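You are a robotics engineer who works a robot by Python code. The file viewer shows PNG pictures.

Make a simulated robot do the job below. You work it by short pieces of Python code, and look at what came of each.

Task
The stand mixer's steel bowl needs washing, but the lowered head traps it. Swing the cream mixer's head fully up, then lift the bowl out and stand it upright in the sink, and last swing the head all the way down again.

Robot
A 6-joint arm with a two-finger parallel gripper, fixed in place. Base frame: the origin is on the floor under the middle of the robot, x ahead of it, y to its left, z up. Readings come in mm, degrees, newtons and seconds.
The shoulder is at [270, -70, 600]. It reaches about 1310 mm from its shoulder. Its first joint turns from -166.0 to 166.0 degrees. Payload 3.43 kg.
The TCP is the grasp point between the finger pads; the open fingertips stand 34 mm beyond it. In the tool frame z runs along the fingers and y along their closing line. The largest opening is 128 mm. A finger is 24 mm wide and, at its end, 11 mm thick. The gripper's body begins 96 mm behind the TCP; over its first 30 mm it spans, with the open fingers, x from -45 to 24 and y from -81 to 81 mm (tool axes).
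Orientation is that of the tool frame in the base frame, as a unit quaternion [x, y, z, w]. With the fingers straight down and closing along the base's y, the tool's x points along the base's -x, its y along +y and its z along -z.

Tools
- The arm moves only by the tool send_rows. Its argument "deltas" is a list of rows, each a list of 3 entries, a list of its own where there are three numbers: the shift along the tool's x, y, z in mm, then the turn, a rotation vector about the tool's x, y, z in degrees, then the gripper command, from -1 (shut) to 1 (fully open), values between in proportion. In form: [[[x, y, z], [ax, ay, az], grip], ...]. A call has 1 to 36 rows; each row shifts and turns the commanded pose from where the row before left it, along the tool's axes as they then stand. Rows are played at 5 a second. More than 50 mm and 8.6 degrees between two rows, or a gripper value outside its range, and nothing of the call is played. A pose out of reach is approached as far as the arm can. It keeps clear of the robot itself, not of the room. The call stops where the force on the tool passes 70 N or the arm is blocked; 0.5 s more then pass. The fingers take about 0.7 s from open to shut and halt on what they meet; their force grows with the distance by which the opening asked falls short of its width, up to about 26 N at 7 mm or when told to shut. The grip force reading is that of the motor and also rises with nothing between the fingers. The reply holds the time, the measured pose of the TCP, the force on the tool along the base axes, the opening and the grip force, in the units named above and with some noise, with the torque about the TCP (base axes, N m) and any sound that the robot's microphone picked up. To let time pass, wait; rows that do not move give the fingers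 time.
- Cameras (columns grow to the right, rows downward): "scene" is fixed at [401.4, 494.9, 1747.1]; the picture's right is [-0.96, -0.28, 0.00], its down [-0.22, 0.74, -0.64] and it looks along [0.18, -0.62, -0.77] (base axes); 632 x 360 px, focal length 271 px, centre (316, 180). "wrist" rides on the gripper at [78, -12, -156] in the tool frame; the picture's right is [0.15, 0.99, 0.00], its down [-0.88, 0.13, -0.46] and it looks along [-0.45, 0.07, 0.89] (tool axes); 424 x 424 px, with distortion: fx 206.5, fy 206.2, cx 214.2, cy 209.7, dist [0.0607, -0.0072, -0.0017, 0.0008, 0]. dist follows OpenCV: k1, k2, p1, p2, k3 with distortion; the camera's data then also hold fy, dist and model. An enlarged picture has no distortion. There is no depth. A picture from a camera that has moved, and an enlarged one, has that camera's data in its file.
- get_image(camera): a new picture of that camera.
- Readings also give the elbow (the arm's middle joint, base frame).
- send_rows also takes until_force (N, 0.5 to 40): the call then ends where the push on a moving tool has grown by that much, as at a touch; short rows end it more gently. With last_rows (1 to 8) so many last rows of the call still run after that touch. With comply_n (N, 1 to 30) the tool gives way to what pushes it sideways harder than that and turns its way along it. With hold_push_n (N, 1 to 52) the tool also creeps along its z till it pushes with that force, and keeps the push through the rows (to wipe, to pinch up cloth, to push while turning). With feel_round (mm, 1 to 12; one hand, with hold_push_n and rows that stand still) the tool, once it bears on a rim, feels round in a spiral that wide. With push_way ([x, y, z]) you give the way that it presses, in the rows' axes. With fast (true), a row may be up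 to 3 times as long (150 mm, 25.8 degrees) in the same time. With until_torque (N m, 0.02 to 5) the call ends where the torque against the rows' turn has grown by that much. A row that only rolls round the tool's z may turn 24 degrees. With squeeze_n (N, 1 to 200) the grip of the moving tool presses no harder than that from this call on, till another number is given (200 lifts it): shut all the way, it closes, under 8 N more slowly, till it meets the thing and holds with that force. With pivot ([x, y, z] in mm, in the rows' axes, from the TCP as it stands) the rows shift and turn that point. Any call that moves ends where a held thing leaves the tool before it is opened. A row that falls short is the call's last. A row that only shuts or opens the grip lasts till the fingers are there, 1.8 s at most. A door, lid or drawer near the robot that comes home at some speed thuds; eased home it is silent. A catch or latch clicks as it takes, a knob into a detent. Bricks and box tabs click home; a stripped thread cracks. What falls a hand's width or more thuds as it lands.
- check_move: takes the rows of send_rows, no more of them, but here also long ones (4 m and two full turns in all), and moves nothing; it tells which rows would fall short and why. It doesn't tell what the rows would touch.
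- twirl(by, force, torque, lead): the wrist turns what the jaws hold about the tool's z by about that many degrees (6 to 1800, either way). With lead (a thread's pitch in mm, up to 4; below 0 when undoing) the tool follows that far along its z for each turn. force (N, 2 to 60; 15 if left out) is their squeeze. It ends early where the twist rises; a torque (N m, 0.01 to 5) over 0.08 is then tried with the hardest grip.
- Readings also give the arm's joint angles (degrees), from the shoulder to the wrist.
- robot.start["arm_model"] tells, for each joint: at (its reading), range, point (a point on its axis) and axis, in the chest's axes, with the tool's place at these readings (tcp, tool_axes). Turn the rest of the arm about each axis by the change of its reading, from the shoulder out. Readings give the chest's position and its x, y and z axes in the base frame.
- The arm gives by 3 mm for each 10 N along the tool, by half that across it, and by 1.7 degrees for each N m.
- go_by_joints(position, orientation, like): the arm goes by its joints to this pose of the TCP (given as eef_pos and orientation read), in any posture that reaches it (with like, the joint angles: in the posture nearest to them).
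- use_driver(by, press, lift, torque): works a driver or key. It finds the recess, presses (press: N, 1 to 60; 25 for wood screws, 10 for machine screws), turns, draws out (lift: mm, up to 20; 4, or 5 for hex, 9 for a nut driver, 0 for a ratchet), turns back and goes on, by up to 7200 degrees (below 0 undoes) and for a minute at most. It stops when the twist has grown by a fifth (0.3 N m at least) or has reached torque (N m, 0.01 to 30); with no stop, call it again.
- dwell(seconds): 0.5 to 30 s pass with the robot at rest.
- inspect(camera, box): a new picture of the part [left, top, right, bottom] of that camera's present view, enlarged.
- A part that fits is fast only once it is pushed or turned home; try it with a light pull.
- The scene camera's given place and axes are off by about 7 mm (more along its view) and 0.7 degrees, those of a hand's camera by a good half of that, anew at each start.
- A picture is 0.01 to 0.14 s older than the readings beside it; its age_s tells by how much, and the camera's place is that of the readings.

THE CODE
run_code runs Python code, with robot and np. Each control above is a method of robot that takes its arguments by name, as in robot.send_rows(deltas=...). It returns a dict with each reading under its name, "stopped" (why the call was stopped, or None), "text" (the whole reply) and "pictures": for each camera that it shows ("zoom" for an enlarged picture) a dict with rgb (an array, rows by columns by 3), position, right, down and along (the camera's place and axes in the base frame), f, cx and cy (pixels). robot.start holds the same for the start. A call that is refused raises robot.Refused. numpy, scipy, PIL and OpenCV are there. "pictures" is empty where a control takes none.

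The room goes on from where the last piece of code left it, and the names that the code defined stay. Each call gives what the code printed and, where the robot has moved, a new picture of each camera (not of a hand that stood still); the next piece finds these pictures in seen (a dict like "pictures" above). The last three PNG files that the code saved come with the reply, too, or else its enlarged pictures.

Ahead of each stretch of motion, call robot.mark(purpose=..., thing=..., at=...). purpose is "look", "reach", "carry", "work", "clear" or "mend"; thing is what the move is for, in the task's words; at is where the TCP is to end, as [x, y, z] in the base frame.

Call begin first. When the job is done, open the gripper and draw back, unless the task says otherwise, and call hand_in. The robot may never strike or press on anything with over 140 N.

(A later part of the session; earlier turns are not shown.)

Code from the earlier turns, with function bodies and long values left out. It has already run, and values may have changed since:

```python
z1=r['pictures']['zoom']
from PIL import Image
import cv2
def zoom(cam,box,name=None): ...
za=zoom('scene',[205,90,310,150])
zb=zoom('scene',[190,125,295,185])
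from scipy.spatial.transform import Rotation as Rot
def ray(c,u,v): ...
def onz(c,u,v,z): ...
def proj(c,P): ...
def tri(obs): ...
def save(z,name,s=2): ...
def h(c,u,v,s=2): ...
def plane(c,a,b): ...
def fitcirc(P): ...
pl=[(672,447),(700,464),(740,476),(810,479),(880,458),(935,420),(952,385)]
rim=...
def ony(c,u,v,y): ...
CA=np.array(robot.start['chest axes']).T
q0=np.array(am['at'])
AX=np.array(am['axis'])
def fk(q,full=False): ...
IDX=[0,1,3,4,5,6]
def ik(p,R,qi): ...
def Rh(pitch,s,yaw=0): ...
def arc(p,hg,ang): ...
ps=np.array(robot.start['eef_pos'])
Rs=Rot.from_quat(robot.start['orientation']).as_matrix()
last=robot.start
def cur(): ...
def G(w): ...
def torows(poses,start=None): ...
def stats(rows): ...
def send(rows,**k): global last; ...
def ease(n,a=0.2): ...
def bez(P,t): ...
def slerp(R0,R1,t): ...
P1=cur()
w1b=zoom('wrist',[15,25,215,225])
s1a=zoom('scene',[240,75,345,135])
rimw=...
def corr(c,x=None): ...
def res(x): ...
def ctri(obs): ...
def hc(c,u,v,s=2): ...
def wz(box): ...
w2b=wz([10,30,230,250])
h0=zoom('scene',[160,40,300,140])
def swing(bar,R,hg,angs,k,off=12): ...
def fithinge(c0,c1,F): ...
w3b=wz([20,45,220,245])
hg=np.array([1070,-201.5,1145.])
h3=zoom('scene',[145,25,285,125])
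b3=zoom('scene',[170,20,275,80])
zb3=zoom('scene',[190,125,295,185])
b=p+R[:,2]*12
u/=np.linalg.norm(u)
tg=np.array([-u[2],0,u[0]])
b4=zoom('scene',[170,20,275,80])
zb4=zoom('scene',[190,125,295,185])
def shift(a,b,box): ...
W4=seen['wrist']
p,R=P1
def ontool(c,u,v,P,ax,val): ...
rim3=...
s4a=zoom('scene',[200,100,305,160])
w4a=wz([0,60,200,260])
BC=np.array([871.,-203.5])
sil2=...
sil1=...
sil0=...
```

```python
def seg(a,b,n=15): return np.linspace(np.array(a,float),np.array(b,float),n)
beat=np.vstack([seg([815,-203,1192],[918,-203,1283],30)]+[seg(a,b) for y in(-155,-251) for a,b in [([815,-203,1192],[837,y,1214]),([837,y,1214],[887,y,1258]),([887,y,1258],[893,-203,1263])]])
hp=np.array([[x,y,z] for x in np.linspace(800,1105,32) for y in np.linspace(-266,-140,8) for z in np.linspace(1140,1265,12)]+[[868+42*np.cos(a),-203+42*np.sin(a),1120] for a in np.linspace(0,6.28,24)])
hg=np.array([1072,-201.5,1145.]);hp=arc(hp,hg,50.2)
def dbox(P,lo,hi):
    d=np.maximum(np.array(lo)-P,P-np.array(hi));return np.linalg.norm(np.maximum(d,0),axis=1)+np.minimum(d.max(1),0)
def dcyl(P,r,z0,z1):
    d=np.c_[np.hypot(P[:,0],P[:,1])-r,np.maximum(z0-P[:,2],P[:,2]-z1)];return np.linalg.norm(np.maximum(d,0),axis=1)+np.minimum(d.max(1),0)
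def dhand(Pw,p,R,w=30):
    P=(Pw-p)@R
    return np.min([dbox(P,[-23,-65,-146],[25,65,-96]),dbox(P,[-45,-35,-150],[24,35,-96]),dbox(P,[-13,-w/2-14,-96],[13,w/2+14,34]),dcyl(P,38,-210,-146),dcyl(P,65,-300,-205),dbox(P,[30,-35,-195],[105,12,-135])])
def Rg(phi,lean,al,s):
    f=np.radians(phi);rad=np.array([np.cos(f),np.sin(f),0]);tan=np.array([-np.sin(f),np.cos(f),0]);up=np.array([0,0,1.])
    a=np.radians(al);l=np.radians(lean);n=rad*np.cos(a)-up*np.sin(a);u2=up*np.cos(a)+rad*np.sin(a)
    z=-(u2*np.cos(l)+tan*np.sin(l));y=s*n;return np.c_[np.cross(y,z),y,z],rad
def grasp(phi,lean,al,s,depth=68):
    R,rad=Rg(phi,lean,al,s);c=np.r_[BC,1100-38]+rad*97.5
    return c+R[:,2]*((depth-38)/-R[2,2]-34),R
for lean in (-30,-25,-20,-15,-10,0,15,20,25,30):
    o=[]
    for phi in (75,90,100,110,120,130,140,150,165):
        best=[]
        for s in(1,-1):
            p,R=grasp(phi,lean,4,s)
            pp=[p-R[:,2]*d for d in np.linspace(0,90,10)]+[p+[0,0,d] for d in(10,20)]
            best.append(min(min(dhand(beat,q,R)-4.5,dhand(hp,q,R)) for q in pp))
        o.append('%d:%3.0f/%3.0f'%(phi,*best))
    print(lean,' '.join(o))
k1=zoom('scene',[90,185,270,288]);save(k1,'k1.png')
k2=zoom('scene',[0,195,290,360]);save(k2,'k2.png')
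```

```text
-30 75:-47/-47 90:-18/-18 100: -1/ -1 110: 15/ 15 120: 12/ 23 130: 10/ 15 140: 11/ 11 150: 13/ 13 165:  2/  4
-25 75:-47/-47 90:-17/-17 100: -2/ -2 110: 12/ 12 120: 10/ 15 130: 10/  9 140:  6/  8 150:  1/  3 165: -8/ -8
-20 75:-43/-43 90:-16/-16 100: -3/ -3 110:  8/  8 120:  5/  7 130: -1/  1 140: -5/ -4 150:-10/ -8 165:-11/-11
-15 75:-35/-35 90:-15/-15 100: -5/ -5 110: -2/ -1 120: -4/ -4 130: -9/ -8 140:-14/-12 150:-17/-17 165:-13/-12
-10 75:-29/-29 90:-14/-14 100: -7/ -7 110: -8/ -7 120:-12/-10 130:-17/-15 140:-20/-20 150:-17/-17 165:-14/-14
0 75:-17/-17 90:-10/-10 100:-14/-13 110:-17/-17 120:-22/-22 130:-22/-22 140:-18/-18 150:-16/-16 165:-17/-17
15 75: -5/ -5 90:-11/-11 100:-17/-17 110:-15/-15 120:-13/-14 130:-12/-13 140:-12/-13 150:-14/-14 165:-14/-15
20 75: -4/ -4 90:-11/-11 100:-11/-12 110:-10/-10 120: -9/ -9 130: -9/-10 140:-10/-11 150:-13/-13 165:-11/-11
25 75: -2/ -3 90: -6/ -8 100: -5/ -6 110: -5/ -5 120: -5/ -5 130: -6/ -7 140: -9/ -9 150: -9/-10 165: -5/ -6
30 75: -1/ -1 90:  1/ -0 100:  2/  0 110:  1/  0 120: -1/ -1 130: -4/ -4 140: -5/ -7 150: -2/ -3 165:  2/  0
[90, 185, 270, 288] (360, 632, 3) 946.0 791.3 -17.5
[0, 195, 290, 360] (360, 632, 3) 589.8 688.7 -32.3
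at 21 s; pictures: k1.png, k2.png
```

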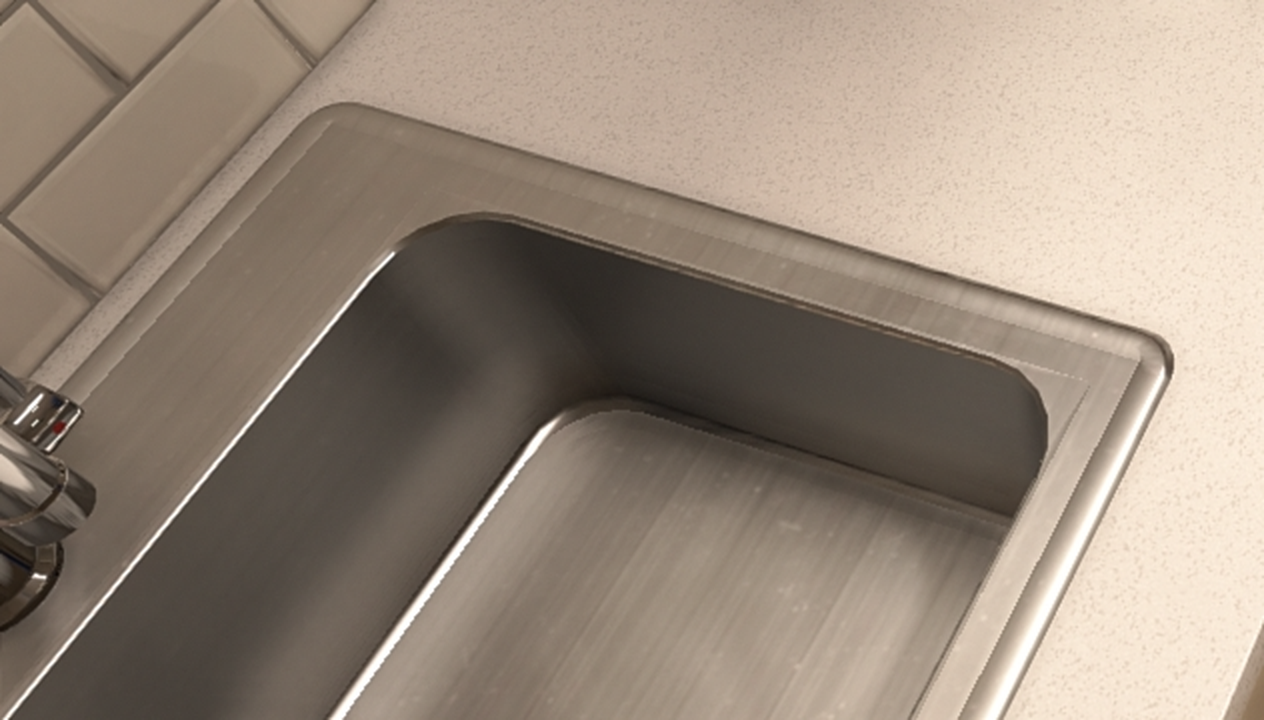

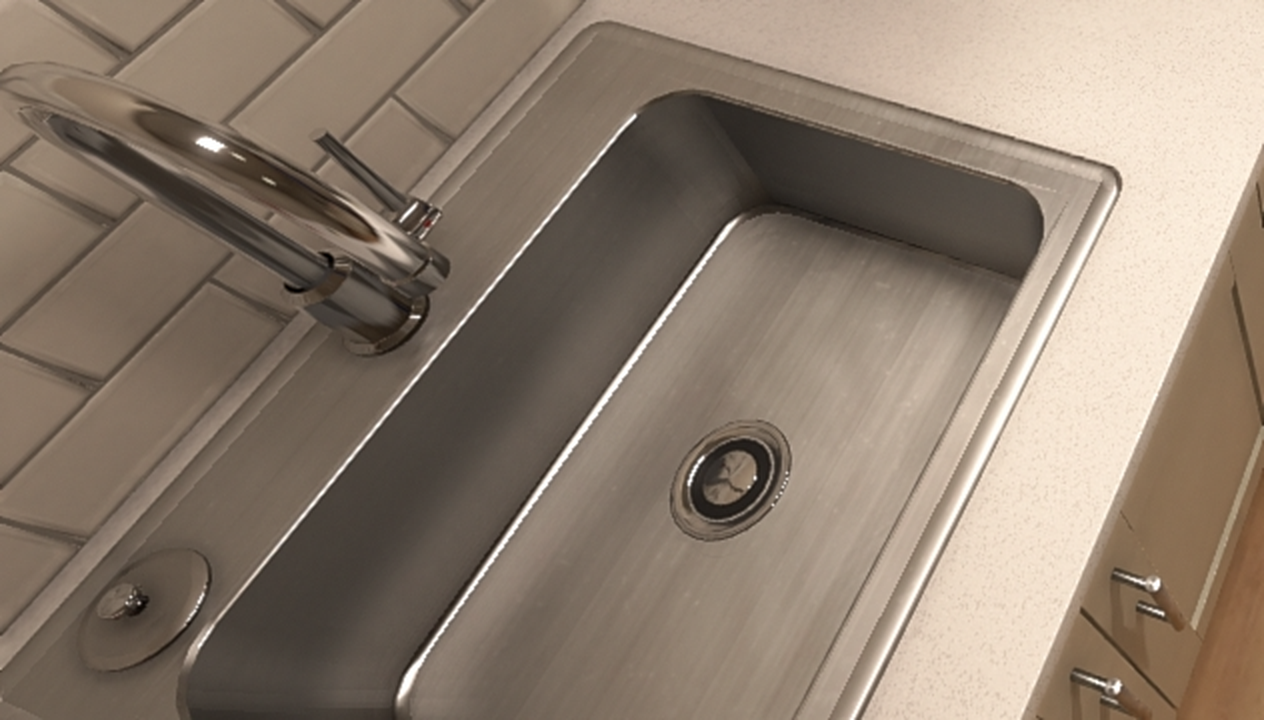

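```python
Hs=910
print('back',[onz(*hc(k2,*q),Hs) for q in[(620,133),(420,372),(215,622)]])
print('right',[onz(*hc(k1,*q),Hs) for q in[(560,230),(960,352)]])
print('front',[onz(*hc(k2,*q),Hs) for q in[(1035,255),(920,480),(795,715)]])
print('left',[onz(*hc(k2,*q),Hs) for q in[(185,670),(187,715)]])
for z in(690,710,730,750):
    print(z,'drain',onz(*hc(k2,730,479),z),onz(*hc(k2,760,421),z),'fl back',onz(*hc(k2,720,235),z),onz(*hc(k2,430,645),z),'fl right',onz(*hc(k1,700,421),z),onz(*hc(k1,990,512),z),'left',onz(*hc(k2,400,715),z))
print('tap base',onz(*hc(k2,388,322),Hs))
for y in(375,390,405):
    print(y,[ony(*hc(k2,*q),y) for q in[(315,275),(60,130),(15,95),(100,100),(210,150),(330,215),(428,277)]])
print('lever',[ony(*hc(k2,*q),345) for q in[(420,220),(320,135)]])
```

```text
back [array([1132.9 ,  196.74,  910.  ]), array([1136.36,  398.72,  910.  ]), array([1136.64,  560.07,  910.  ])]
right [array([1058.58,  142.78,  910.  ]), array([826.9 , 146.23, 910.  ])]
front [array([761.99, 194.91, 910.  ]), array([760.9 , 360.43, 910.  ]), array([762.78, 497.9 , 910.  ])]
left [array([1131.23,  585.11,  910.  ]), array([1109.17,  602.4 ,  910.  ])]
690 drain [1009.6   372.36  690.  ] [1014.32  324.38  690.  ] fl back [1157.24  186.31  690.  ] [1156.87  543.22  690.  ] fl right [1067.33  142.89  690.  ] [871.42 144.35 690.  ] left [1142.75  586.58  690.  ]
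710 drain [998.03 374.54 710.  ] [1002.66  327.48  710.  ] fl back [1142.87  192.03  710.  ] [1142.5   542.15  710.  ] fl right [1054.67  149.43  710.  ] [862.49 150.87 710.  ] left [1128.66  584.68  710.  ]
730 drain [986.47 376.72 730.  ] [991.01 330.57 730.  ] fl back [1128.49  197.75  730.  ] [1128.14  541.08  730.  ] fl right [1042.    155.98  730.  ] [853.55 157.38 730.  ] left [1114.56  582.79  730.  ]
750 drain [974.9 378.9 750. ] [979.35 333.66 750.  ] fl back [1114.12  203.47  750.  ] [1113.77  540.01  750.  ] fl right [1029.34  162.52  750.  ] [844.61 163.9  750.  ] left [1100.46  580.9   750.  ]
tap base [1187.08  376.33  910.  ]
375 [array([1186.29,  375.  ,  988.51]), array([1212.  ,  375.  , 1165.62]), array([1190.19,  375.  , 1212.15]), array([1079.67,  375.  , 1258.  ]), array([1037.24,  375.  , 1231.53]), array([1008.61,  375.  , 1178.46]), array([1000.68,  375.  , 1106.54])]
390 [array([1081.19,  390.  , 1089.37]), array([1103.47,  390.  , 1242.75]), array([1084.57,  390.  , 1283.06]), array([ 988.86,  390.  , 1322.77]), array([ 952.1 ,  390.  , 1299.84]), array([ 927.31,  390.  , 1253.88]), array([ 920.45,  390.  , 1191.59])]
405 [array([ 976.1 ,  405.  , 1190.22]), array([ 994.93,  405.  , 1319.89]), array([ 978.96,  405.  , 1353.96]), array([ 898.04,  405.  , 1387.53]), array([ 866.97,  405.  , 1368.15]), array([ 846.01,  405.  , 1329.3 ]), array([ 840.21,  405.  , 1276.64])]
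lever [array([1046.39,  345.  , 1092.81]), array([1026.41,  345.  , 1202.08])]
at 21 s; pictures: none, as the robot has not moved
```

```python
p,R=cur()
robot.mark(purpose='clear',thing="handle of the mixer's head",at=[float(x) for x in p-R[:,2]*50])
cmdp=p+tg*3.2
poses=[(cmdp-tg*2.6,R,G(30)),(cmdp-tg*3.2,R,G(30)),(cmdp-tg*3.2,R,G(30)),(p-R[:,2]*6,R,G(30))]
send(torows(poses,(cmdp,R)));
b5=zoom('scene',[170,20,275,80])
print('logo',shift(b4,b5,(80,320,170,360)),'beater',shift(b4,b5,(350,310,560,360)))
```

```text
t: 23.1
eef_pos: [903.6, -199.4, 1416.6]
orientation: [0.589, 0.587, 0.393, 0.393]
wrist_force: [0.2, -0.1, -0.4]
moment: [0.01, 0.01, 0.0]
gripper_width: 29.6
grasp_force: 0.0
joint angles: [17.7, 2.6, 0.0, 48.1, 18.0, 63.9, 75.1]
elbow: [336.7, -91.2, 1171.1]
joints allow a turn about the tool's z of: [90.0, -240.0]
chest position: [270.4, -0.4, 598.7]
chest axes: [[1.0, 0.0, -0.0015], [0.0, 1.0, 0.001], [0.0015, -0.001, 1.0]]
[170, 20, 275, 80] (360, 632, 3) 1623.9 877.0 960.0
logo (array([0.36, 0.26], dtype=float32), 0.804) beater (array([ 0.34, -0.02], dtype=float32), 0.978)
at 23 s; pictures: scene, wrist, 044_zoom.png
```

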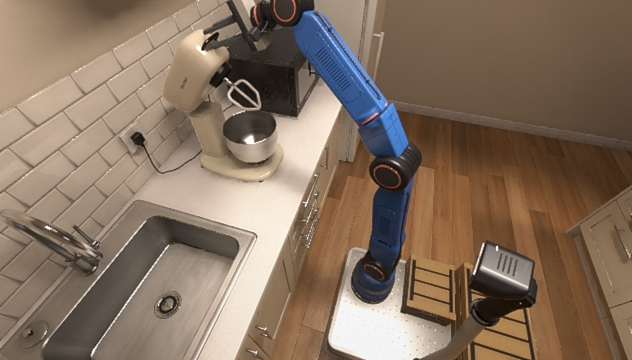

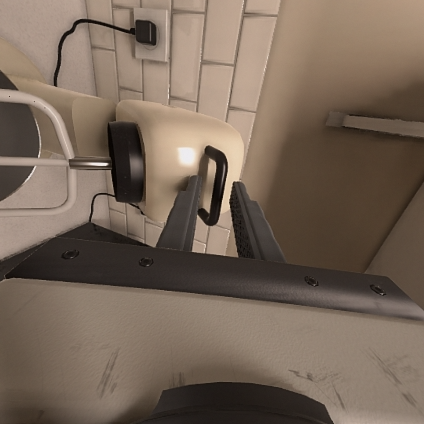

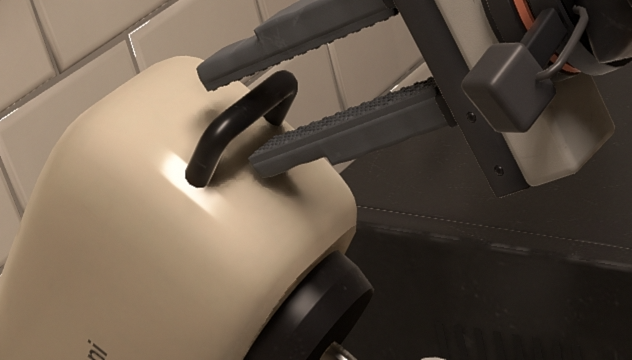

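```python
cmd=poses[-1][:2]
hnd=arc(np.vstack([seg([773,-168,1198],[773,-234,1198]),seg([773,-168,1198],[803,-168,1198]),seg([773,-234,1198],[803,-234,1198])]),hg,50.2)
rimp=np.array([[BC[0]+99*np.cos(a),BC[1]+99*np.sin(a),1100] for a in np.linspace(0,6.283,180)])
def dfore(Pw,q):
    _,_,pts=fk(q,True);a,b=pts[4],pts[5];t=np.clip((Pw-a)@(b-a)/((b-a)@(b-a)),0,1)
    return np.linalg.norm(Pw-(a+t[:,None]*(b-a)),axis=1).min()-60
for phi in (112,115,118,121):
    for lean in(-22,-25):
        pB,RB=grasp(phi,lean,3,-1)
        pp=[pB-RB[:,2]*d for d in np.linspace(0,100,11)]+[pB+[0,0,d] for d in(10,20,30)]
        print(phi,lean,np.array([min(dhand(beat,q,RB)-4.5,dhand(hp,q,RB)) for q in pp]).round())
pB,RB=grasp(116,-25,3,-1);print(pB,RB)
E=pB-RB[:,2]*100
pA,RA=cmd
CPs=[pA,pA-RA[:,2]*150,np.array([770,-60,1400]),E-RB[:,2]*70+[-20,25,0],E]
def sstep(t,a,b): 
    t=np.clip((t-a)/(b-a),0,1);return t*t*(3-2*t)*.5+t*.5
def resample(fn,n,a=.18,wr=5.):
    T=np.linspace(0,1,400);PP=[fn(t) for t in T]
    ds=[np.hypot(np.linalg.norm(b[0]-a_[0]),wr*np.degrees(Rot.from_matrix(a_[1].T@b[1]).magnitude())) for a_,b in zip(PP,PP[1:])]
    S=np.r_[0,np.cumsum(ds)];return [fn(np.interp(e*S[-1],S,T)) for e in ease(n,a)]
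poses=resample(lambda t:(bez(CPs,t),slerp(RA,RB,sstep(t,.2,.97)),G(30)),24)
q=np.array(last['joint angles'])
for p,R,g in poses:
    q,e=ik(p,R,q);print(p.round(),q.round(),e,np.array([dhand(beat,p,R)-4.5,dhand(hp,p,R),dhand(hnd,p,R)-5.5,dhand(rimp,p,R),dfore(hp,q)]).round())
rows=torows(poses,cmd);print(stats(rows));print(robot.check_move(deltas=rows)['text'])
```

```text
112 -22 [11. 11. 11. 11. 11. 11. 13. 14. 14. 14. 10.  9.  8.  7.]
112 -25 [14. 14. 14. 14. 14. 15. 17. 19. 18. 14. 11. 12. 11.  9.]
115 -22 [14. 14. 14. 14. 14. 13. 13. 13. 13. 13. 14. 13. 11.  7.]
115 -25 [18. 18. 18. 18. 18. 18. 21. 23. 23. 19. 15. 16. 14. 13.]
118 -22 [16. 16. 16. 15. 13. 12. 12. 12. 12. 12. 13. 13. 10.  6.]
118 -25 [21. 21. 21. 21. 21. 21. 21. 21. 21. 21. 19. 18. 15. 11.]
121 -22 [14. 14. 14. 14. 12. 12. 12. 12. 12. 12. 12. 11.  8.  4.]
121 -25 [20. 20. 20. 20. 20. 20. 21. 21. 21. 21. 21. 16. 13.  9.]
[ 828.57 -115.67 1062.77] [[ 0.82  0.44 -0.36]
 [ 0.38 -0.9  -0.23]
 [-0.42  0.05 -0.91]]
[ 899. -201. 1419.] [18.  3.  0. 47. 18. 65. 76.] 0.0 [ 91.   6. -15. 283. 221.]
[ 887. -200. 1423.] [18.  2.  0. 47. 18. 66. 76.] 0.0 [ 96.  17.  -2. 290. 233.]
[ 868. -197. 1430.] [19.  1.  0. 48. 19. 67. 76.] 0.0 [106.  34.  18. 299. 252.]
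[ 842. -187. 1435.] [19. -2.  0. 50. 18. 67. 76.] 0.0 [120.  54.  44. 303. 277.]
[ 818. -169. 1431.] [16. -4.  0. 52. 14. 68. 80.] 0.0 [131.  69.  63. 293. 295.]
[ 809. -154. 1421.] [11. -4.  0. 51.  5. 72. 87.] 0.0 [132.  74.  68. 281. 300.]
[ 804. -140. 1410.] [ 6. -3.  0. 49. -2. 77. 94.] 0.0 [126.  72.  71. 268. 298.]
[ 803. -129. 1397.] [  2.  -2.   0.  47.  -9.  83. 101.] 0.0 [119.  67.  75. 253. 292.]
[ 804. -119. 1383.] [ -1.  -0.   0.  45. -14.  89. 106.] 0.0 [112.  57.  81. 239. 284.]
[ 806. -109. 1369.] [ -4.   2.   0.  42. -19.  95. 110.] 0.0 [106.  51.  90. 224. 273.]
[ 809. -101. 1354.] [ -6.   5.   0.  40. -22. 101. 114.] 0.0 [ 95.  50. 101. 210. 261.]
[ 813.  -94. 1338.] [ -8.   7.   0.  37. -24. 106. 117.] 0.0 [ 82.  55. 113. 195. 246.]
[ 818.  -88. 1322.] [ -9.  10.   0.  34. -26. 112. 120.] 0.0 [ 69.  65. 122. 181. 229.]
[ 823.  -83. 1306.] [ -9.  12.   0.  35. -27. 115. 123.] 5.8 [ 57.  73. 112. 167. 210.]
[ 828.  -79. 1289.] [ -9.  11.   0.  39. -26. 115. 127.] 19.2 [ 47.  78. 102. 152. 191.]
[ 834.  -76. 1271.] [ -9.  11.   0.  43. -26. 115. 131.] 32.8 [ 39.  68.  96. 137. 170.]
[ 841.  -74. 1253.] [ -9.  11.   0.  46. -25. 115. 135.] 46.3 [ 36.  52.  92. 121. 148.]
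[ 847.  -74. 1234.] [ -8.  11.   0.  50. -23. 115. 139.] 59.3 [ 38.  41.  87. 103. 126.]
[ 853.  -75. 1215.] [ -7.  11.   0.  53. -22. 115. 142.] 71.6 [ 43.  38.  82.  83. 104.]
[ 859.  -77. 1195.] [ -6.  11.   0.  55. -20. 115. 145.] 82.7 [49. 33. 78. 62. 81.]
[ 862.  -82. 1178.] [ -5.  12.   0.  57. -18. 115. 148.] 90.4 [38. 27. 71. 44. 64.]
[ 864.  -86. 1166.] [ -4.  12.   0.  59. -17. 115. 149.] 94.7 [29. 21. 64. 31. 52.]
[ 865.  -91. 1157.] [ -3.  12.   0.  60. -16. 115. 150.] 93.0 [24. 17. 60. 21. 46.]
[ 864.  -93. 1153.] [ -3.  12.   0.  60. -16. 115. 150.] 90.9 [23. 16. 59. 18. 44.]
(24, np.float64(30.302814522746893), np.float64(6.154841183978673))
would fall short: row 15, 16, 17, 18, 19, 20, 21, 22 (row 15: joint 5 at its end (1 is at the shoulder); short by 18.0 mm and 6.0 degrees; no clear posture reaches the last pose from here; it does with the tool turned by [13.0, -27.0, 2.0] degrees about the base axes)
at 23 s; pictures: scene, wrist
```

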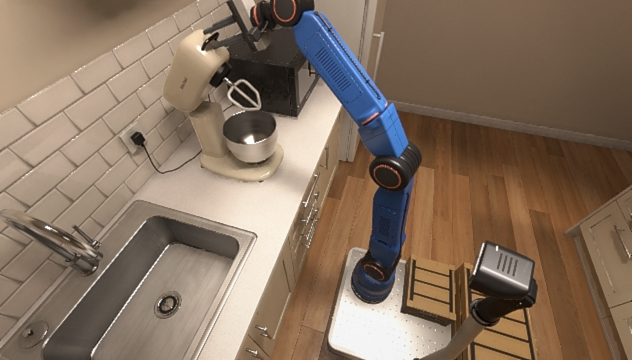

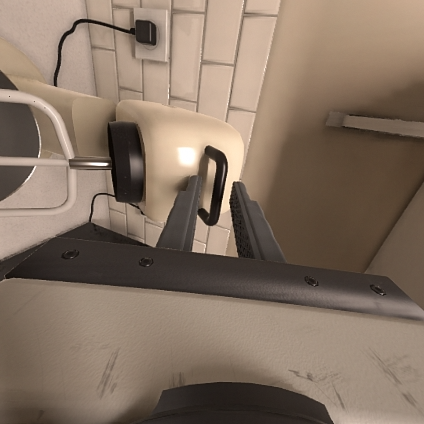

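```python
PZ=[950,960,970,980,990,1000,1010,1020,1030,1040,1050,1060,1070,1080,1090,1100];PR=[44,53,62,71.5,81,86.3,90.2,92.6,95.4,97.7,99.2,100.2,100.2,99.7,99.3,99]
def rz(z): return np.interp(z,PZ,PR)
def grasp2(phi,lean,depth,s):
    f=np.radians(phi);dl=depth*np.tan(np.radians(lean))/95/2
    rv=lambda a:np.array([np.cos(a),np.sin(a),0])
    a=np.r_[BC,1100]+rv(f+dl)*(rz(1100)-3);b=np.r_[BC,1100-depth]+rv(f-dl)*(rz(1100-depth)-3)
    z=(b-a)/np.linalg.norm(b-a);n=rv(f)-z*(z@rv(f));n/=np.linalg.norm(n)
    gap=max((np.r_[BC,1100-depth*t]+rv(f+dl*(1-2*t))*rz(1100-depth*t)-a)@n for t in np.linspace(0,1,21))
    y=s*n;return b-z*34+n*gap/2,np.c_[np.cross(y,z),y,z],gap,np.degrees(-np.arcsin(n[2]))
qg=np.array([0,5,0,70,0,100,0.])
for depth in(80,90,100):
  for lean in(0,5,10):
    for phi in(70,78,85,92):
        p,R,gap,al=grasp2(phi,lean,depth,1);q,e=ik(p+[0,0,25],R,qg)
        print(depth,lean,phi,'gap %.1f al %.1f'%(gap,al),p.round(),'J5',q[5].round(),e,np.array([dhand(beat,p+[0,0,d],R)-4.5 for d in(0,10,20,30)]).round(),np.array([dhand(hp,p+[0,0,d],R) for d in(0,25)]).round())
```

```text
80 0 70 gap 7.4 al 4.6 [ 904. -113. 1054.] J5 108.0 0.0 [ 0. 10.  5. -3.] [-18. -20.]
80 0 78 gap 7.4 al 4.6 [ 891. -110. 1054.] J5 107.0 0.0 [ 0.  8.  0. -6.] [-12. -14.]
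80 0 85 gap 7.4 al 4.6 [ 879. -108. 1054.] J5 106.0 0.0 [ 0.  4. -2. -9.] [ -7. -10.]
80 0 92 gap 7.4 al 4.6 [ 868. -108. 1054.] J5 105.0 0.0 [  1.   1.  -5. -11.] [-3. -5.]
80 5 70 gap 7.4 al 4.5 [ 904. -113. 1053.] J5 103.0 0.0 [ 1.  7.  1. -3.] [ -7. -10.]
80 5 78 gap 7.4 al 4.5 [ 891. -110. 1053.] J5 101.0 0.0 [ 1.  2. -4. -6.] [-2. -5.]
80 5 85 gap 7.4 al 4.5 [ 880. -108. 1053.] J5 100.0 0.0 [ 3. -2. -7. -9.] [4. 1.]
80 5 92 gap 7.4 al 4.5 [ 868. -108. 1053.] J5 99.0 0.0 [  4.  -5.  -9. -12.] [10.  8.]
80 10 70 gap 7.6 al 4.4 [ 905. -114. 1053.] J5 97.0 0.0 [ 3.  6.  2. -2.] [6. 2.]
80 10 78 gap 7.6 al 4.4 [ 892. -110. 1053.] J5 95.0 0.0 [ 6.  1. -4. -6.] [13.  9.]
80 10 85 gap 7.6 al 4.4 [ 880. -108. 1053.] J5 94.0 0.0 [ 8. -1. -8. -9.] [20. 16.]
80 10 92 gap 7.6 al 4.4 [ 869. -108. 1053.] J5 93.0 0.0 [  6.  -3. -10. -13.] [28. 23.]
90 0 70 gap 8.1 al 5.6 [ 903. -115. 1043.] J5 107.0 0.0 [-5.  1. 11.  4.] [-14. -16.]
90 0 78 gap 8.1 al 5.6 [ 891. -111. 1043.] J5 106.0 0.0 [-5.  1.  7.  0.] [ -7. -10.]
90 0 85 gap 8.1 al 5.6 [ 879. -109. 1043.] J5 105.0 0.0 [-4.  1.  4. -3.] [-3. -6.]
90 0 92 gap 8.1 al 5.6 [ 868. -109. 1043.] J5 103.0 0.0 [-1.  2.  0. -6.] [ 3. -1.]
90 5 70 gap 8.2 al 5.5 [ 904. -115. 1043.] J5 102.0 0.0 [-4.  2.  8.  2.] [-3. -7.]
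90 5 78 gap 8.2 al 5.5 [ 891. -111. 1043.] J5 100.0 0.0 [-2.  2.  2. -3.] [ 2. -2.]
90 5 85 gap 8.2 al 5.5 [ 880. -109. 1043.] J5 99.0 0.0 [ 0.  4. -2. -7.] [7. 4.]
90 5 92 gap 8.2 al 5.5 [ 869. -109. 1043.] J5 98.0 0.0 [  3.   4.  -4. -10.] [14. 11.]
90 10 70 gap 8.4 al 5.4 [ 905. -115. 1043.] J5 96.0 0.0 [1. 4. 7. 2.] [10.  5.]
90 10 78 gap 8.4 al 5.4 [ 892. -112. 1043.] J5 94.0 0.0 [ 4.  7.  1. -3.] [17. 12.]
90 10 85 gap 8.4 al 5.4 [ 881. -110. 1043.] J5 93.0 0.0 [ 6.  8. -1. -7.] [23. 19.]
90 10 92 gap 8.4 al 5.4 [ 869. -109. 1043.] J5 92.0 0.0 [ 10.   5.  -4. -11.] [31. 26.]
100 0 70 gap 9.5 al 7.2 [ 903. -117. 1033.] J5 106.0 0.0 [-0. -2.  3. 12.] [ -8. -11.]
100 0 78 gap 9.5 al 7.2 [ 890. -113. 1033.] J5 105.0 0.0 [ 0. -1.  3.  7.] [-1. -4.]
100 0 85 gap 9.5 al 7.2 [ 879. -112. 1033.] J5 103.0 0.0 [1. 0. 4. 3.] [6. 1.]
100 0 92 gap 9.5 al 7.2 [ 868. -111. 1033.] J5 102.0 0.0 [ 1.  2.  6. -1.] [11.  6.]
100 5 70 gap 9.6 al 7.2 [ 904. -117. 1033.] J5 101.0 0.0 [ 1. -0.  3.  9.] [ 3. -1.]
100 5 78 gap 9.6 al 7.2 [ 891. -114. 1033.] J5 99.0 0.0 [2. 1. 5. 3.] [9. 5.]
100 5 85 gap 9.6 al 7.2 [ 880. -112. 1033.] J5 98.0 0.0 [ 2.  4.  6. -3.] [16. 10.]
100 5 92 gap 9.6 al 7.2 [ 869. -111. 1033.] J5 96.0 0.0 [ 3.  6.  3. -5.] [22. 16.]
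100 10 70 gap 9.9 al 7.0 [ 905. -118. 1033.] J5 96.0 0.0 [5. 4. 7. 8.] [16. 11.]
100 10 78 gap 9.9 al 7.0 [ 892. -114. 1033.] J5 94.0 0.0 [ 4.  6. 10.  2.] [23. 17.]
100 10 85 gap 9.9 al 7.0 [ 881. -112. 1033.] J5 92.0 0.0 [ 5.  9.  8. -2.] [29. 23.]
100 10 92 gap 9.9 al 7.0 [ 870. -111. 1033.] J5 91.0 0.0 [ 7. 12.  5. -4.] [36. 31.]
at 23 s; pictures: none, as the robot has not moved
```

```python
out=[]
for depth in(70,80,90):
  for lean in(-30,-25,-20,-15,-10,15,20,25,30):
    for phi in range(80,200,10):
      for s in(1,-1):
        p,R,gap,al=grasp2(phi,lean,depth,s)
        cl=[min(dhand(beat,p+[0,0,d],R)-4.5,dhand(hp,p+[0,0,d],R)) for d in(0,10,20,30)]
        if min(cl[:3])>13: out.append((abs(lean),depth,lean,phi,s,gap,al,p,R,cl))
for _,depth,lean,phi,s,gap,al,p,R,cl in sorted(out,key=lambda o:o[:5]):
    q,e=min([ik(p+[0,0,25],R,np.r_[qg[:6],j]) for j in(-90,90)],key=lambda a:a[1])
    P=(rimp-p)@R;db=min(dbox(P,[-23,-65,-146],[25,65,-96]).min(),dbox(P,[-45,-35,-150],[24,35,-96]).min(),dbox(P,[30,-35,-195],[105,12,-135]).min())
    print(depth,lean,phi,s,'gap %.1f al %.1f'%(gap,al),p.round(),q[4:].round(),e,np.array(cl).round(),'rim-body',round(db))
```

```text
80 -25 120 -1 gap 9.2 al 3.7 [ 820. -123. 1051.] [-18. 115. 144.] 28.3 [20. 18. 14. 10.] rim-body 29
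90 -25 110 -1 gap 10.3 al 4.5 [ 834. -118. 1041.] [-15. 115. 154.] 34.2 [18. 16. 15. 13.] rim-body 19
90 -25 120 -1 gap 10.3 al 4.5 [ 820. -126. 1041.] [-18. 115. 144.] 19.0 [20. 20. 16. 12.] rim-body 19
70 -30 120 -1 gap 8.3 al 2.2 [ 821. -122. 1059.] [-20. 115. 144.] 55.1 [28. 24. 19. 15.] rim-body 31
80 -30 110 -1 gap 10.1 al 3.4 [ 834. -117. 1049.] [-16. 115. 154.] 60.8 [17. 16. 14. 13.] rim-body 22
80 -30 120 -1 gap 10.1 al 3.4 [ 819. -124. 1049.] [-20. 115. 144.] 44.0 [29. 27. 22. 18.] rim-body 22
80 -30 130 -1 gap 10.1 al 3.4 [ 806. -135. 1049.] [-24. 115. 133.] 24.4 [24. 19. 14. 10.] rim-body 22
90 -30 110 -1 gap 11.5 al 4.1 [ 832. -119. 1039.] [-17. 115. 154.] 51.7 [20. 19. 17. 15.] rim-body 13
90 -30 120 -1 gap 11.5 al 4.1 [ 818. -127. 1039.] [-21. 115. 144.] 34.6 [30. 28. 24. 20.] rim-body 13
90 -30 130 -1 gap 11.5 al 4.1 [ 806. -137. 1039.] [-24. 115. 134.] 14.7 [26. 21. 17. 12.] rim-body 13
at 23 s; pictures: none, as the robot has not moved
```

```python
from PIL import ImageDraw
_,_,pts=fk(q0,True);wc=pts[5]+(ps-fk(q0)[0]);ax5=CA@AX[5]
im=Image.fromarray(z1['rgb']).resize((632*4,360*4),Image.LANCZOS);d=ImageDraw.Draw(im);cz=corr(z1)
def dl(P,col,c=cz,d=d,s=4): d.line([tuple(x) for x in (proj(c,P)+.5)*s-.5],fill=col,width=1)
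e1=np.array([0,0,1.]);e2=np.cross(ax5,e1)
for L,col in((45,'yellow'),(55,'lime'),(-45,'yellow'),(-55,'lime')):
    dl([wc+ax5*L+42*(e1*np.cos(a)+e2*np.sin(a)) for a in np.linspace(0,6.283,40)],col)
for zz in(-150,-180,-205): dl([ps+Rs@[32*np.cos(a),32*np.sin(a),zz] for a in np.linspace(0,6.283,40)],'cyan')
for zz in(-96,-146): dl([ps+Rs@[a,b,zz] for a,b in[(-23,-65),(25,-65),(25,65),(-23,65),(-23,-65)]],'red')
im.crop((1900,300,2528,1300)).save('wr.png')
t1=zoom('scene',[200,0,330,74]);save(t1,'t1.png')
```

```text
[200, 0, 330, 74] (360, 632, 3) 1315.8 563.9 875.1
at 23 s; pictures: wr.png, t1.png
```

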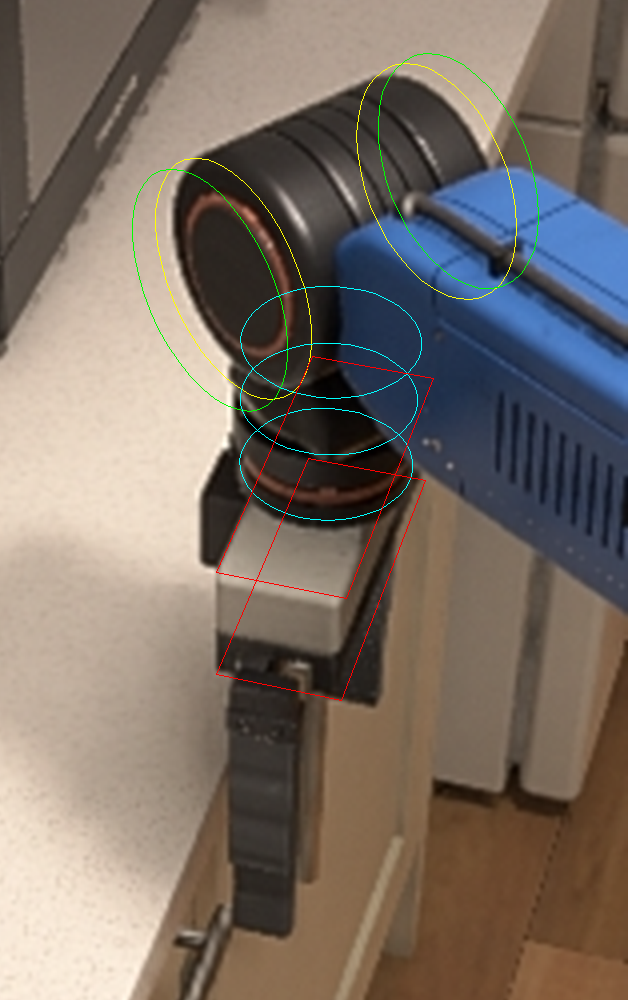

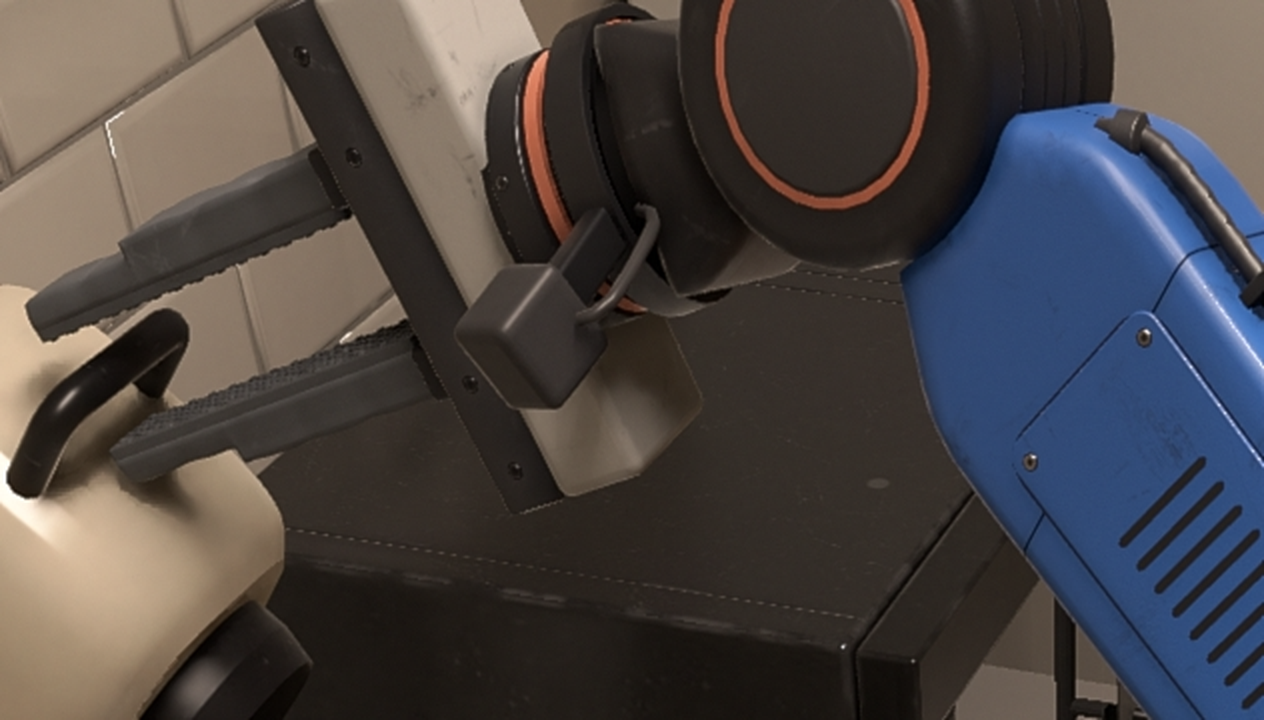

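```python
def dparts(Pw,p,R,w=30):
    P=(Pw-p)@R
    return np.array([min(dbox(P,[-12.5,w/2,-96],[12.5,w/2+14,34]).min(),dbox(P,[-12.5,-w/2-14,-96],[12.5,-w/2,34]).min()),
       min(dbox(P,[-23,-65,-145],[25,65,-96]).min(),dbox(P,[-45,-45,-150],[24,45,-96]).min()),
       min(dcyl(P,40,-215,-145).min(),dcyl((P-[0,0,-251])[:,[0,2,1]],43,-48,48).min()),dbox(P,[30,-35,-190],[102,10,-135]).min()])
bowl=np.array([[BC[0]+(rz(z)-o)*np.cos(a),BC[1]+(rz(z)-o)*np.sin(a),z] for a in np.linspace(0,6.283,120) for z in np.linspace(950,1100,31) for o in(0,3)])
for depth in(85,92,100):
  for lean in(0,4,8,12):
    for phi in(74,82,90):
        p,R,gap,al=grasp2(phi,lean,depth,1)
        print(depth,lean,phi,'al %.1f'%al,(dparts(beat,p,R)-4.5)[1:3].round(),(dparts(beat,p+[0,0,15],R)-4.5)[1:3].round(),dparts(hp,p,R)[1:3].round(),dparts(bowl,p,R)[1].round())
```

```text
85 0 74 al 5.1 [22. 11.] [10. 17.] [63. -5.] 44.0
85 0 82 al 5.1 [17. 12.] [ 6. 18.] [69.  2.] 44.0
85 0 90 al 5.1 [13. 14.] [ 2. 18.] [74. 10.] 44.0
85 4 74 al 5.1 [17. 11.] [ 6. 18.] [65.  4.] 43.0
85 4 82 al 5.1 [13. 14.] [ 1. 19.] [70. 12.] 43.0
85 4 90 al 5.1 [10. 17.] [-3. 17.] [76. 21.] 43.0
85 8 74 al 5.0 [17. 15.] [ 4. 21.] [68. 18.] 40.0
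85 8 82 al 5.0 [14. 19.] [ 0. 19.] [73. 26.] 40.0
85 8 90 al 5.0 [11. 17.] [-2. 16.] [80. 34.] 40.0
85 12 74 al 4.9 [18. 22.] [ 5. 22.] [73. 33.] 38.0
85 12 82 al 4.9 [15. 21.] [ 2. 20.] [79. 41.] 37.0
85 12 90 al 4.9 [12. 17.] [-2. 15.] [84. 48.] 37.0
92 0 74 al 5.9 [27. 13.] [15. 15.] [68. -2.] 37.0
92 0 82 al 5.9 [22. 14.] [11. 16.] [75.  6.] 37.0
92 0 90 al 5.9 [18. 15.] [ 7. 19.] [80. 15.] 37.0
92 4 74 al 5.9 [23. 13.] [11. 17.] [71.  8.] 36.0
92 4 82 al 5.9 [19. 14.] [ 6. 19.] [76. 17.] 36.0
92 4 90 al 5.9 [16. 17.] [ 2. 19.] [82. 25.] 36.0
92 8 74 al 5.8 [23. 14.] [ 9. 20.] [74. 22.] 33.0
92 8 82 al 5.8 [20. 17.] [ 6. 21.] [79. 30.] 33.0
92 8 90 al 5.8 [17. 19.] [ 4. 18.] [85. 38.] 33.0
92 12 74 al 5.7 [25. 20.] [11. 24.] [78. 37.] 31.0
92 12 82 al 5.7 [22. 23.] [ 8. 22.] [83. 44.] 30.0
92 12 90 al 5.7 [19. 18.] [ 5. 17.] [89. 52.] 31.0
100 0 74 al 7.2 [32. 17.] [21. 16.] [73.  2.] 29.0
100 0 82 al 7.2 [28. 18.] [16. 16.] [81. 12.] 29.0
100 0 90 al 7.2 [24. 18.] [12. 19.] [87. 22.] 29.0
100 4 74 al 7.2 [30. 17.] [17. 16.] [78. 14.] 27.0
100 4 82 al 7.2 [26. 17.] [13. 18.] [83. 23.] 27.0
100 4 90 al 7.2 [23. 18.] [ 9. 21.] [88. 32.] 28.0
100 8 74 al 7.1 [30. 16.] [16. 19.] [81. 27.] 25.0
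100 8 82 al 7.1 [27. 18.] [13. 22.] [85. 35.] 25.0
100 8 90 al 7.1 [25. 20.] [11. 21.] [91. 44.] 25.0
100 12 74 al 6.9 [32. 19.] [18. 24.] [84. 41.] 22.0
100 12 82 al 6.9 [29. 22.] [15. 24.] [89. 49.] 22.0
100 12 90 al 6.9 [26. 21.] [12. 20.] [95. 57.] 23.0
at 23 s; pictures: none, as the robot has not moved
```

```python
pB,RB,gap,al=grasp2(85,8,95,1);print(pB,RB,gap,al)
Xr=pB-RB[:,2]*((1100-pB[2])/-RB[2,2]);WO=52
def ins(d,pB=pB,RB=RB):
    Xr=pB-RB[:,2]*((1100-pB[2])/-RB[2,2])
    u=min(1,d/75);e=13*(1-(1-u)**2);v=min(1,d/35);off=9*(1-(1-v)**2)
    R=RB@Rot.from_euler('x',e,degrees=True).as_matrix()
    L=np.linalg.norm(pB-Xr)-d
    return Xr+RB[:,1]*off+R[:,2]*L,R
def rep(poses,q,extra=None):
    for p,R,g in poses:
        w=(g+1)*64;q,e=ik(p,R,q)
        print(p.round(),q[IDX].round(),e,'beat',round(dparts(beat,p,R,w).min()-4.5),'head',round(dparts(hp,p,R,w).min()),'hnd',round(dparts(hnd,p,R,w).min()-5.5),'bowl',round(dparts(bowl,p,R,w).min()),'fore',round(min(dfore(hp,q),dfore(beat,q),dfore(hnd,q))+12))
    return q
rep([(*ins(d),G(WO)) for d in(0,10,20,30,45,60,75,90,105,120)],qg)
E,RE=ins(112)
CPs=[pA,pA-RA[:,2]*160,np.array([770,-90,1390]),E-RE[:,2]*90,E]
poses=resample(lambda t:(bez(CPs,t),slerp(RA,RE,sstep(t,.13,.95)),G(30+(WO-30)*sstep(t,.2,.6))),24)
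print();rep(poses,np.array(last['joint angles']))
rows=torows(poses,cmd);print(stats(rows));print(robot.check_move(deltas=rows)['text'])
```

```text
[ 880.69 -110.7  1037.99] [[-0.99  0.1   0.12]
 [ 0.09  0.99 -0.12]
 [-0.13 -0.11 -0.99]] 8.99812443538463 6.326914059794549
[ 881. -111. 1038.] [ 1.  6. 75. -7. 92.  4.] 0.0 beat 19 head 35 hnd 95 bowl 19 fore 39
[ 880. -108. 1048.] [ -1.   6.  74. -10.  93.   5.] 0.0 beat 15 head 40 hnd 97 bowl 15 fore 56
[ 879. -105. 1058.] [ -2.   7.  72. -13.  95.   6.] 0.0 beat 17 head 49 hnd 102 bowl 12 fore 64
[ 877. -103. 1067.] [ -3.   7.  71. -16.  96.   7.] 0.0 beat 22 head 57 hnd 107 bowl 11 fore 72
[ 876. -100. 1082.] [ -5.   8.  69. -19.  99.   7.] 0.0 beat 27 head 68 hnd 114 bowl 11 fore 81
[ 874.  -95. 1096.] [ -6.   8.  67. -20. 101.   7.] 0.0 beat 29 head 75 hnd 119 bowl 11 fore 89
[ 873.  -90. 1110.] [ -6.   9.  64. -21. 103.   7.] 0.0 beat 33 head 74 hnd 122 bowl 11 fore 95
[ 871.  -85. 1124.] [ -7.   9.  62. -21. 105.   7.] 0.0 beat 36 head 73 hnd 123 bowl 11 fore 101
[ 870.  -80. 1138.] [ -7.  10.  59. -22. 107.   7.] 0.0 beat 41 head 70 hnd 125 bowl 15 fore 107
[ 868.  -75. 1152.] [ -8.  11.  56. -22. 109.   6.] 0.0 beat 48 head 68 hnd 124 bowl 27 fore 115

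[ 898. -201. 1419.] [18.  3. 47. 18. 65. 76.] 0.0 beat 91 head 7 hnd 9 bowl 283 fore 228
[ 886. -200. 1424.] [19.  2. 47. 18. 66. 76.] 0.0 beat 97 head 18 hnd 10 bowl 290 fore 241
[ 866. -198. 1431.] [19.  1. 48. 19. 67. 75.] 0.0 beat 108 head 36 hnd 23 bowl 300 fore 263
[ 838. -190. 1435.] [19. -2. 49. 19. 68. 75.] 0.0 beat 123 head 57 hnd 48 bowl 303 fore 290
[ 819. -178. 1433.] [19. -2. 47. 19. 74. 71.] 0.0 beat 132 head 71 hnd 63 bowl 294 fore 306
[ 808. -166. 1426.] [19. -1. 45. 19. 79. 67.] 0.0 beat 135 head 78 hnd 67 bowl 282 fore 312
[ 802. -155. 1416.] [17. -0. 43. 18. 84. 63.] 0.0 beat 131 head 79 hnd 69 bowl 269 fore 310
[ 799. -144. 1404.] [15.  1. 41. 16. 89. 59.] 0.0 beat 124 head 73 hnd 73 bowl 255 fore 304
[ 799. -134. 1391.] [13.  2. 40. 14. 93. 55.] 0.0 beat 116 head 64 hnd 80 bowl 241 fore 294
[ 800. -124. 1377.] [11.  4. 38. 12. 97. 51.] 0.0 beat 106 head 58 hnd 90 bowl 227 fore 281
[ 803. -115. 1363.] [  9.   5.  37.   9. 101.  47.] 0.0 beat 96 head 58 hnd 103 bowl 213 fore 266
[ 806. -107. 1347.] [  7.   6.  36.   6. 104.  43.] 0.0 beat 85 head 65 hnd 116 bowl 198 fore 250
[ 811.  -99. 1331.] [  5.   7.  36.   3. 107.  39.] 0.0 beat 73 head 76 hnd 125 bowl 184 fore 234
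[ 816.  -92. 1315.] [  3.   8.  36.   0. 109.  35.] 0.0 beat 60 head 86 hnd 119 bowl 170 fore 217
[ 822.  -86. 1297.] [  0.   9.  37.  -3. 111.  31.] 0.0 beat 48 head 94 hnd 114 bowl 155 fore 200
[ 829.  -80. 1279.] [ -1.  10.  38.  -6. 112.  26.] 0.0 beat 38 head 82 hnd 110 bowl 140 fore 185
[ 835.  -76. 1260.] [ -3.  10.  40.  -9. 113.  22.] 0.0 beat 31 head 68 hnd 106 bowl 124 fore 171
[ 843.  -72. 1240.] [ -5.  11.  43. -12. 113.  18.] 0.0 beat 32 head 56 hnd 103 bowl 107 fore 156
[ 850.  -69. 1219.] [ -6.  11.  45. -16. 113.  14.] 0.0 beat 38 head 55 hnd 103 bowl 89 fore 142
[ 857.  -69. 1197.] [ -7.  11.  49. -19. 113.  10.] 0.0 beat 46 head 61 hnd 110 bowl 69 fore 132
[ 863.  -70. 1177.] [ -8.  11.  52. -21. 111.   8.] 0.0 beat 51 head 64 hnd 117 bowl 51 fore 125
[ 867.  -73. 1161.] [ -8.  11.  55. -22. 110.   6.] 0.0 beat 53 head 67 hnd 122 bowl 37 fore 120
[ 869.  -76. 1149.] [ -8.  10.  57. -22. 108.   7.] 0.0 beat 46 head 68 hnd 125 bowl 24 fore 113
[ 869.  -77. 1145.] [ -8.  10.  58. -22. 108.   7.] 0.0 beat 44 head 69 hnd 126 bowl 20 fore 111
(24, np.float64(29.09934380703455), np.float64(6.815299699939835))
every row is in reach
at 23 s; pictures: scene, wrist
```

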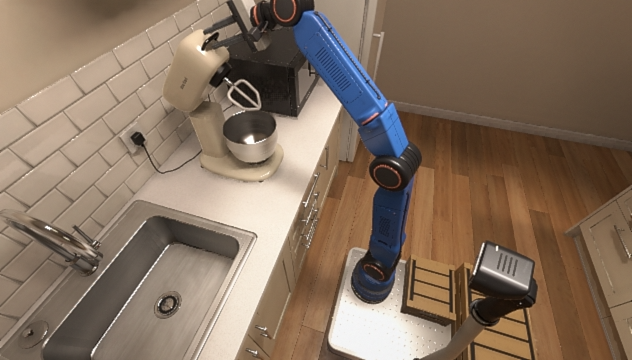

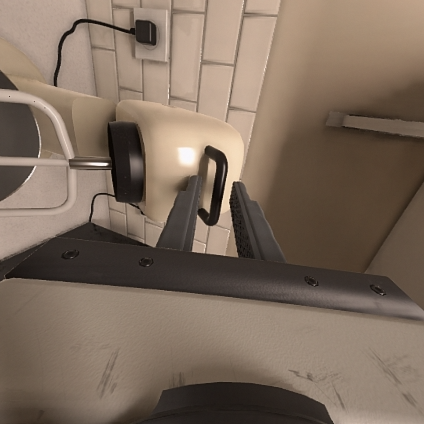

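```python
poses=resample(lambda t:(bez(CPs,t),slerp(RA,RE,sstep(t,.16,1.)),G(30+(WO-30)*sstep(t,.2,.6))),23)
def go(poses,**k):
    global cmd
    rows=torows(poses,cmd);r=send(rows,**k)
    cmd=tuple(poses[-1][:2]) if not r['stopped'] else cur()
    p,R=cur();print('cmd',poses[-1][0],'err',p-poses[-1][0],Rot.from_matrix(R@poses[-1][1].T).as_rotvec(degrees=True));return r
robot.mark(purpose='reach',thing='steel bowl',at=[float(x) for x in pB])
go(poses);
s6=zoom('scene',[185,85,325,165]);save(s6,'s6.png')
W6=seen['wrist'];W6['tool']=cur();w6=wz([20,30,320,330]);save(w6,'w6.png')
```

```text
t: 28.7
eef_pos: [874.1, -80.1, 1142.2]
orientation: [0.052, 0.981, -0.172, 0.066]
wrist_force: [-0.1, 0.1, -0.5]
moment: [0.0, -0.01, -0.01]
gripper_width: 50.7
grasp_force: 0.0
joint angles: [-7.8, 9.8, 0.0, 58.5, -22.0, 106.5, 6.7]
elbow: [413.0, -51.0, 1155.6]
joints allow a turn about the tool's z of: [160.0, -170.0]
chest position: [270.5, -0.1, 598.6]
chest axes: [[1.0, 0.0, -0.0017], [0.0, 1.0, 0.0005], [0.0017, -0.0005, 1.0]]
cmd [ 869.24  -77.35 1144.87] err [ 4.86 -2.75 -2.67] [-0.23 -0.84  0.37]
[185, 85, 325, 165] (360, 632, 3) 1218.0 590.5 427.5
[20, 30, 320, 330] (424, 424, 3) 301.3 271.8 251.2
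at 29 s; pictures: scene, wrist, s6.png, w6.png
```

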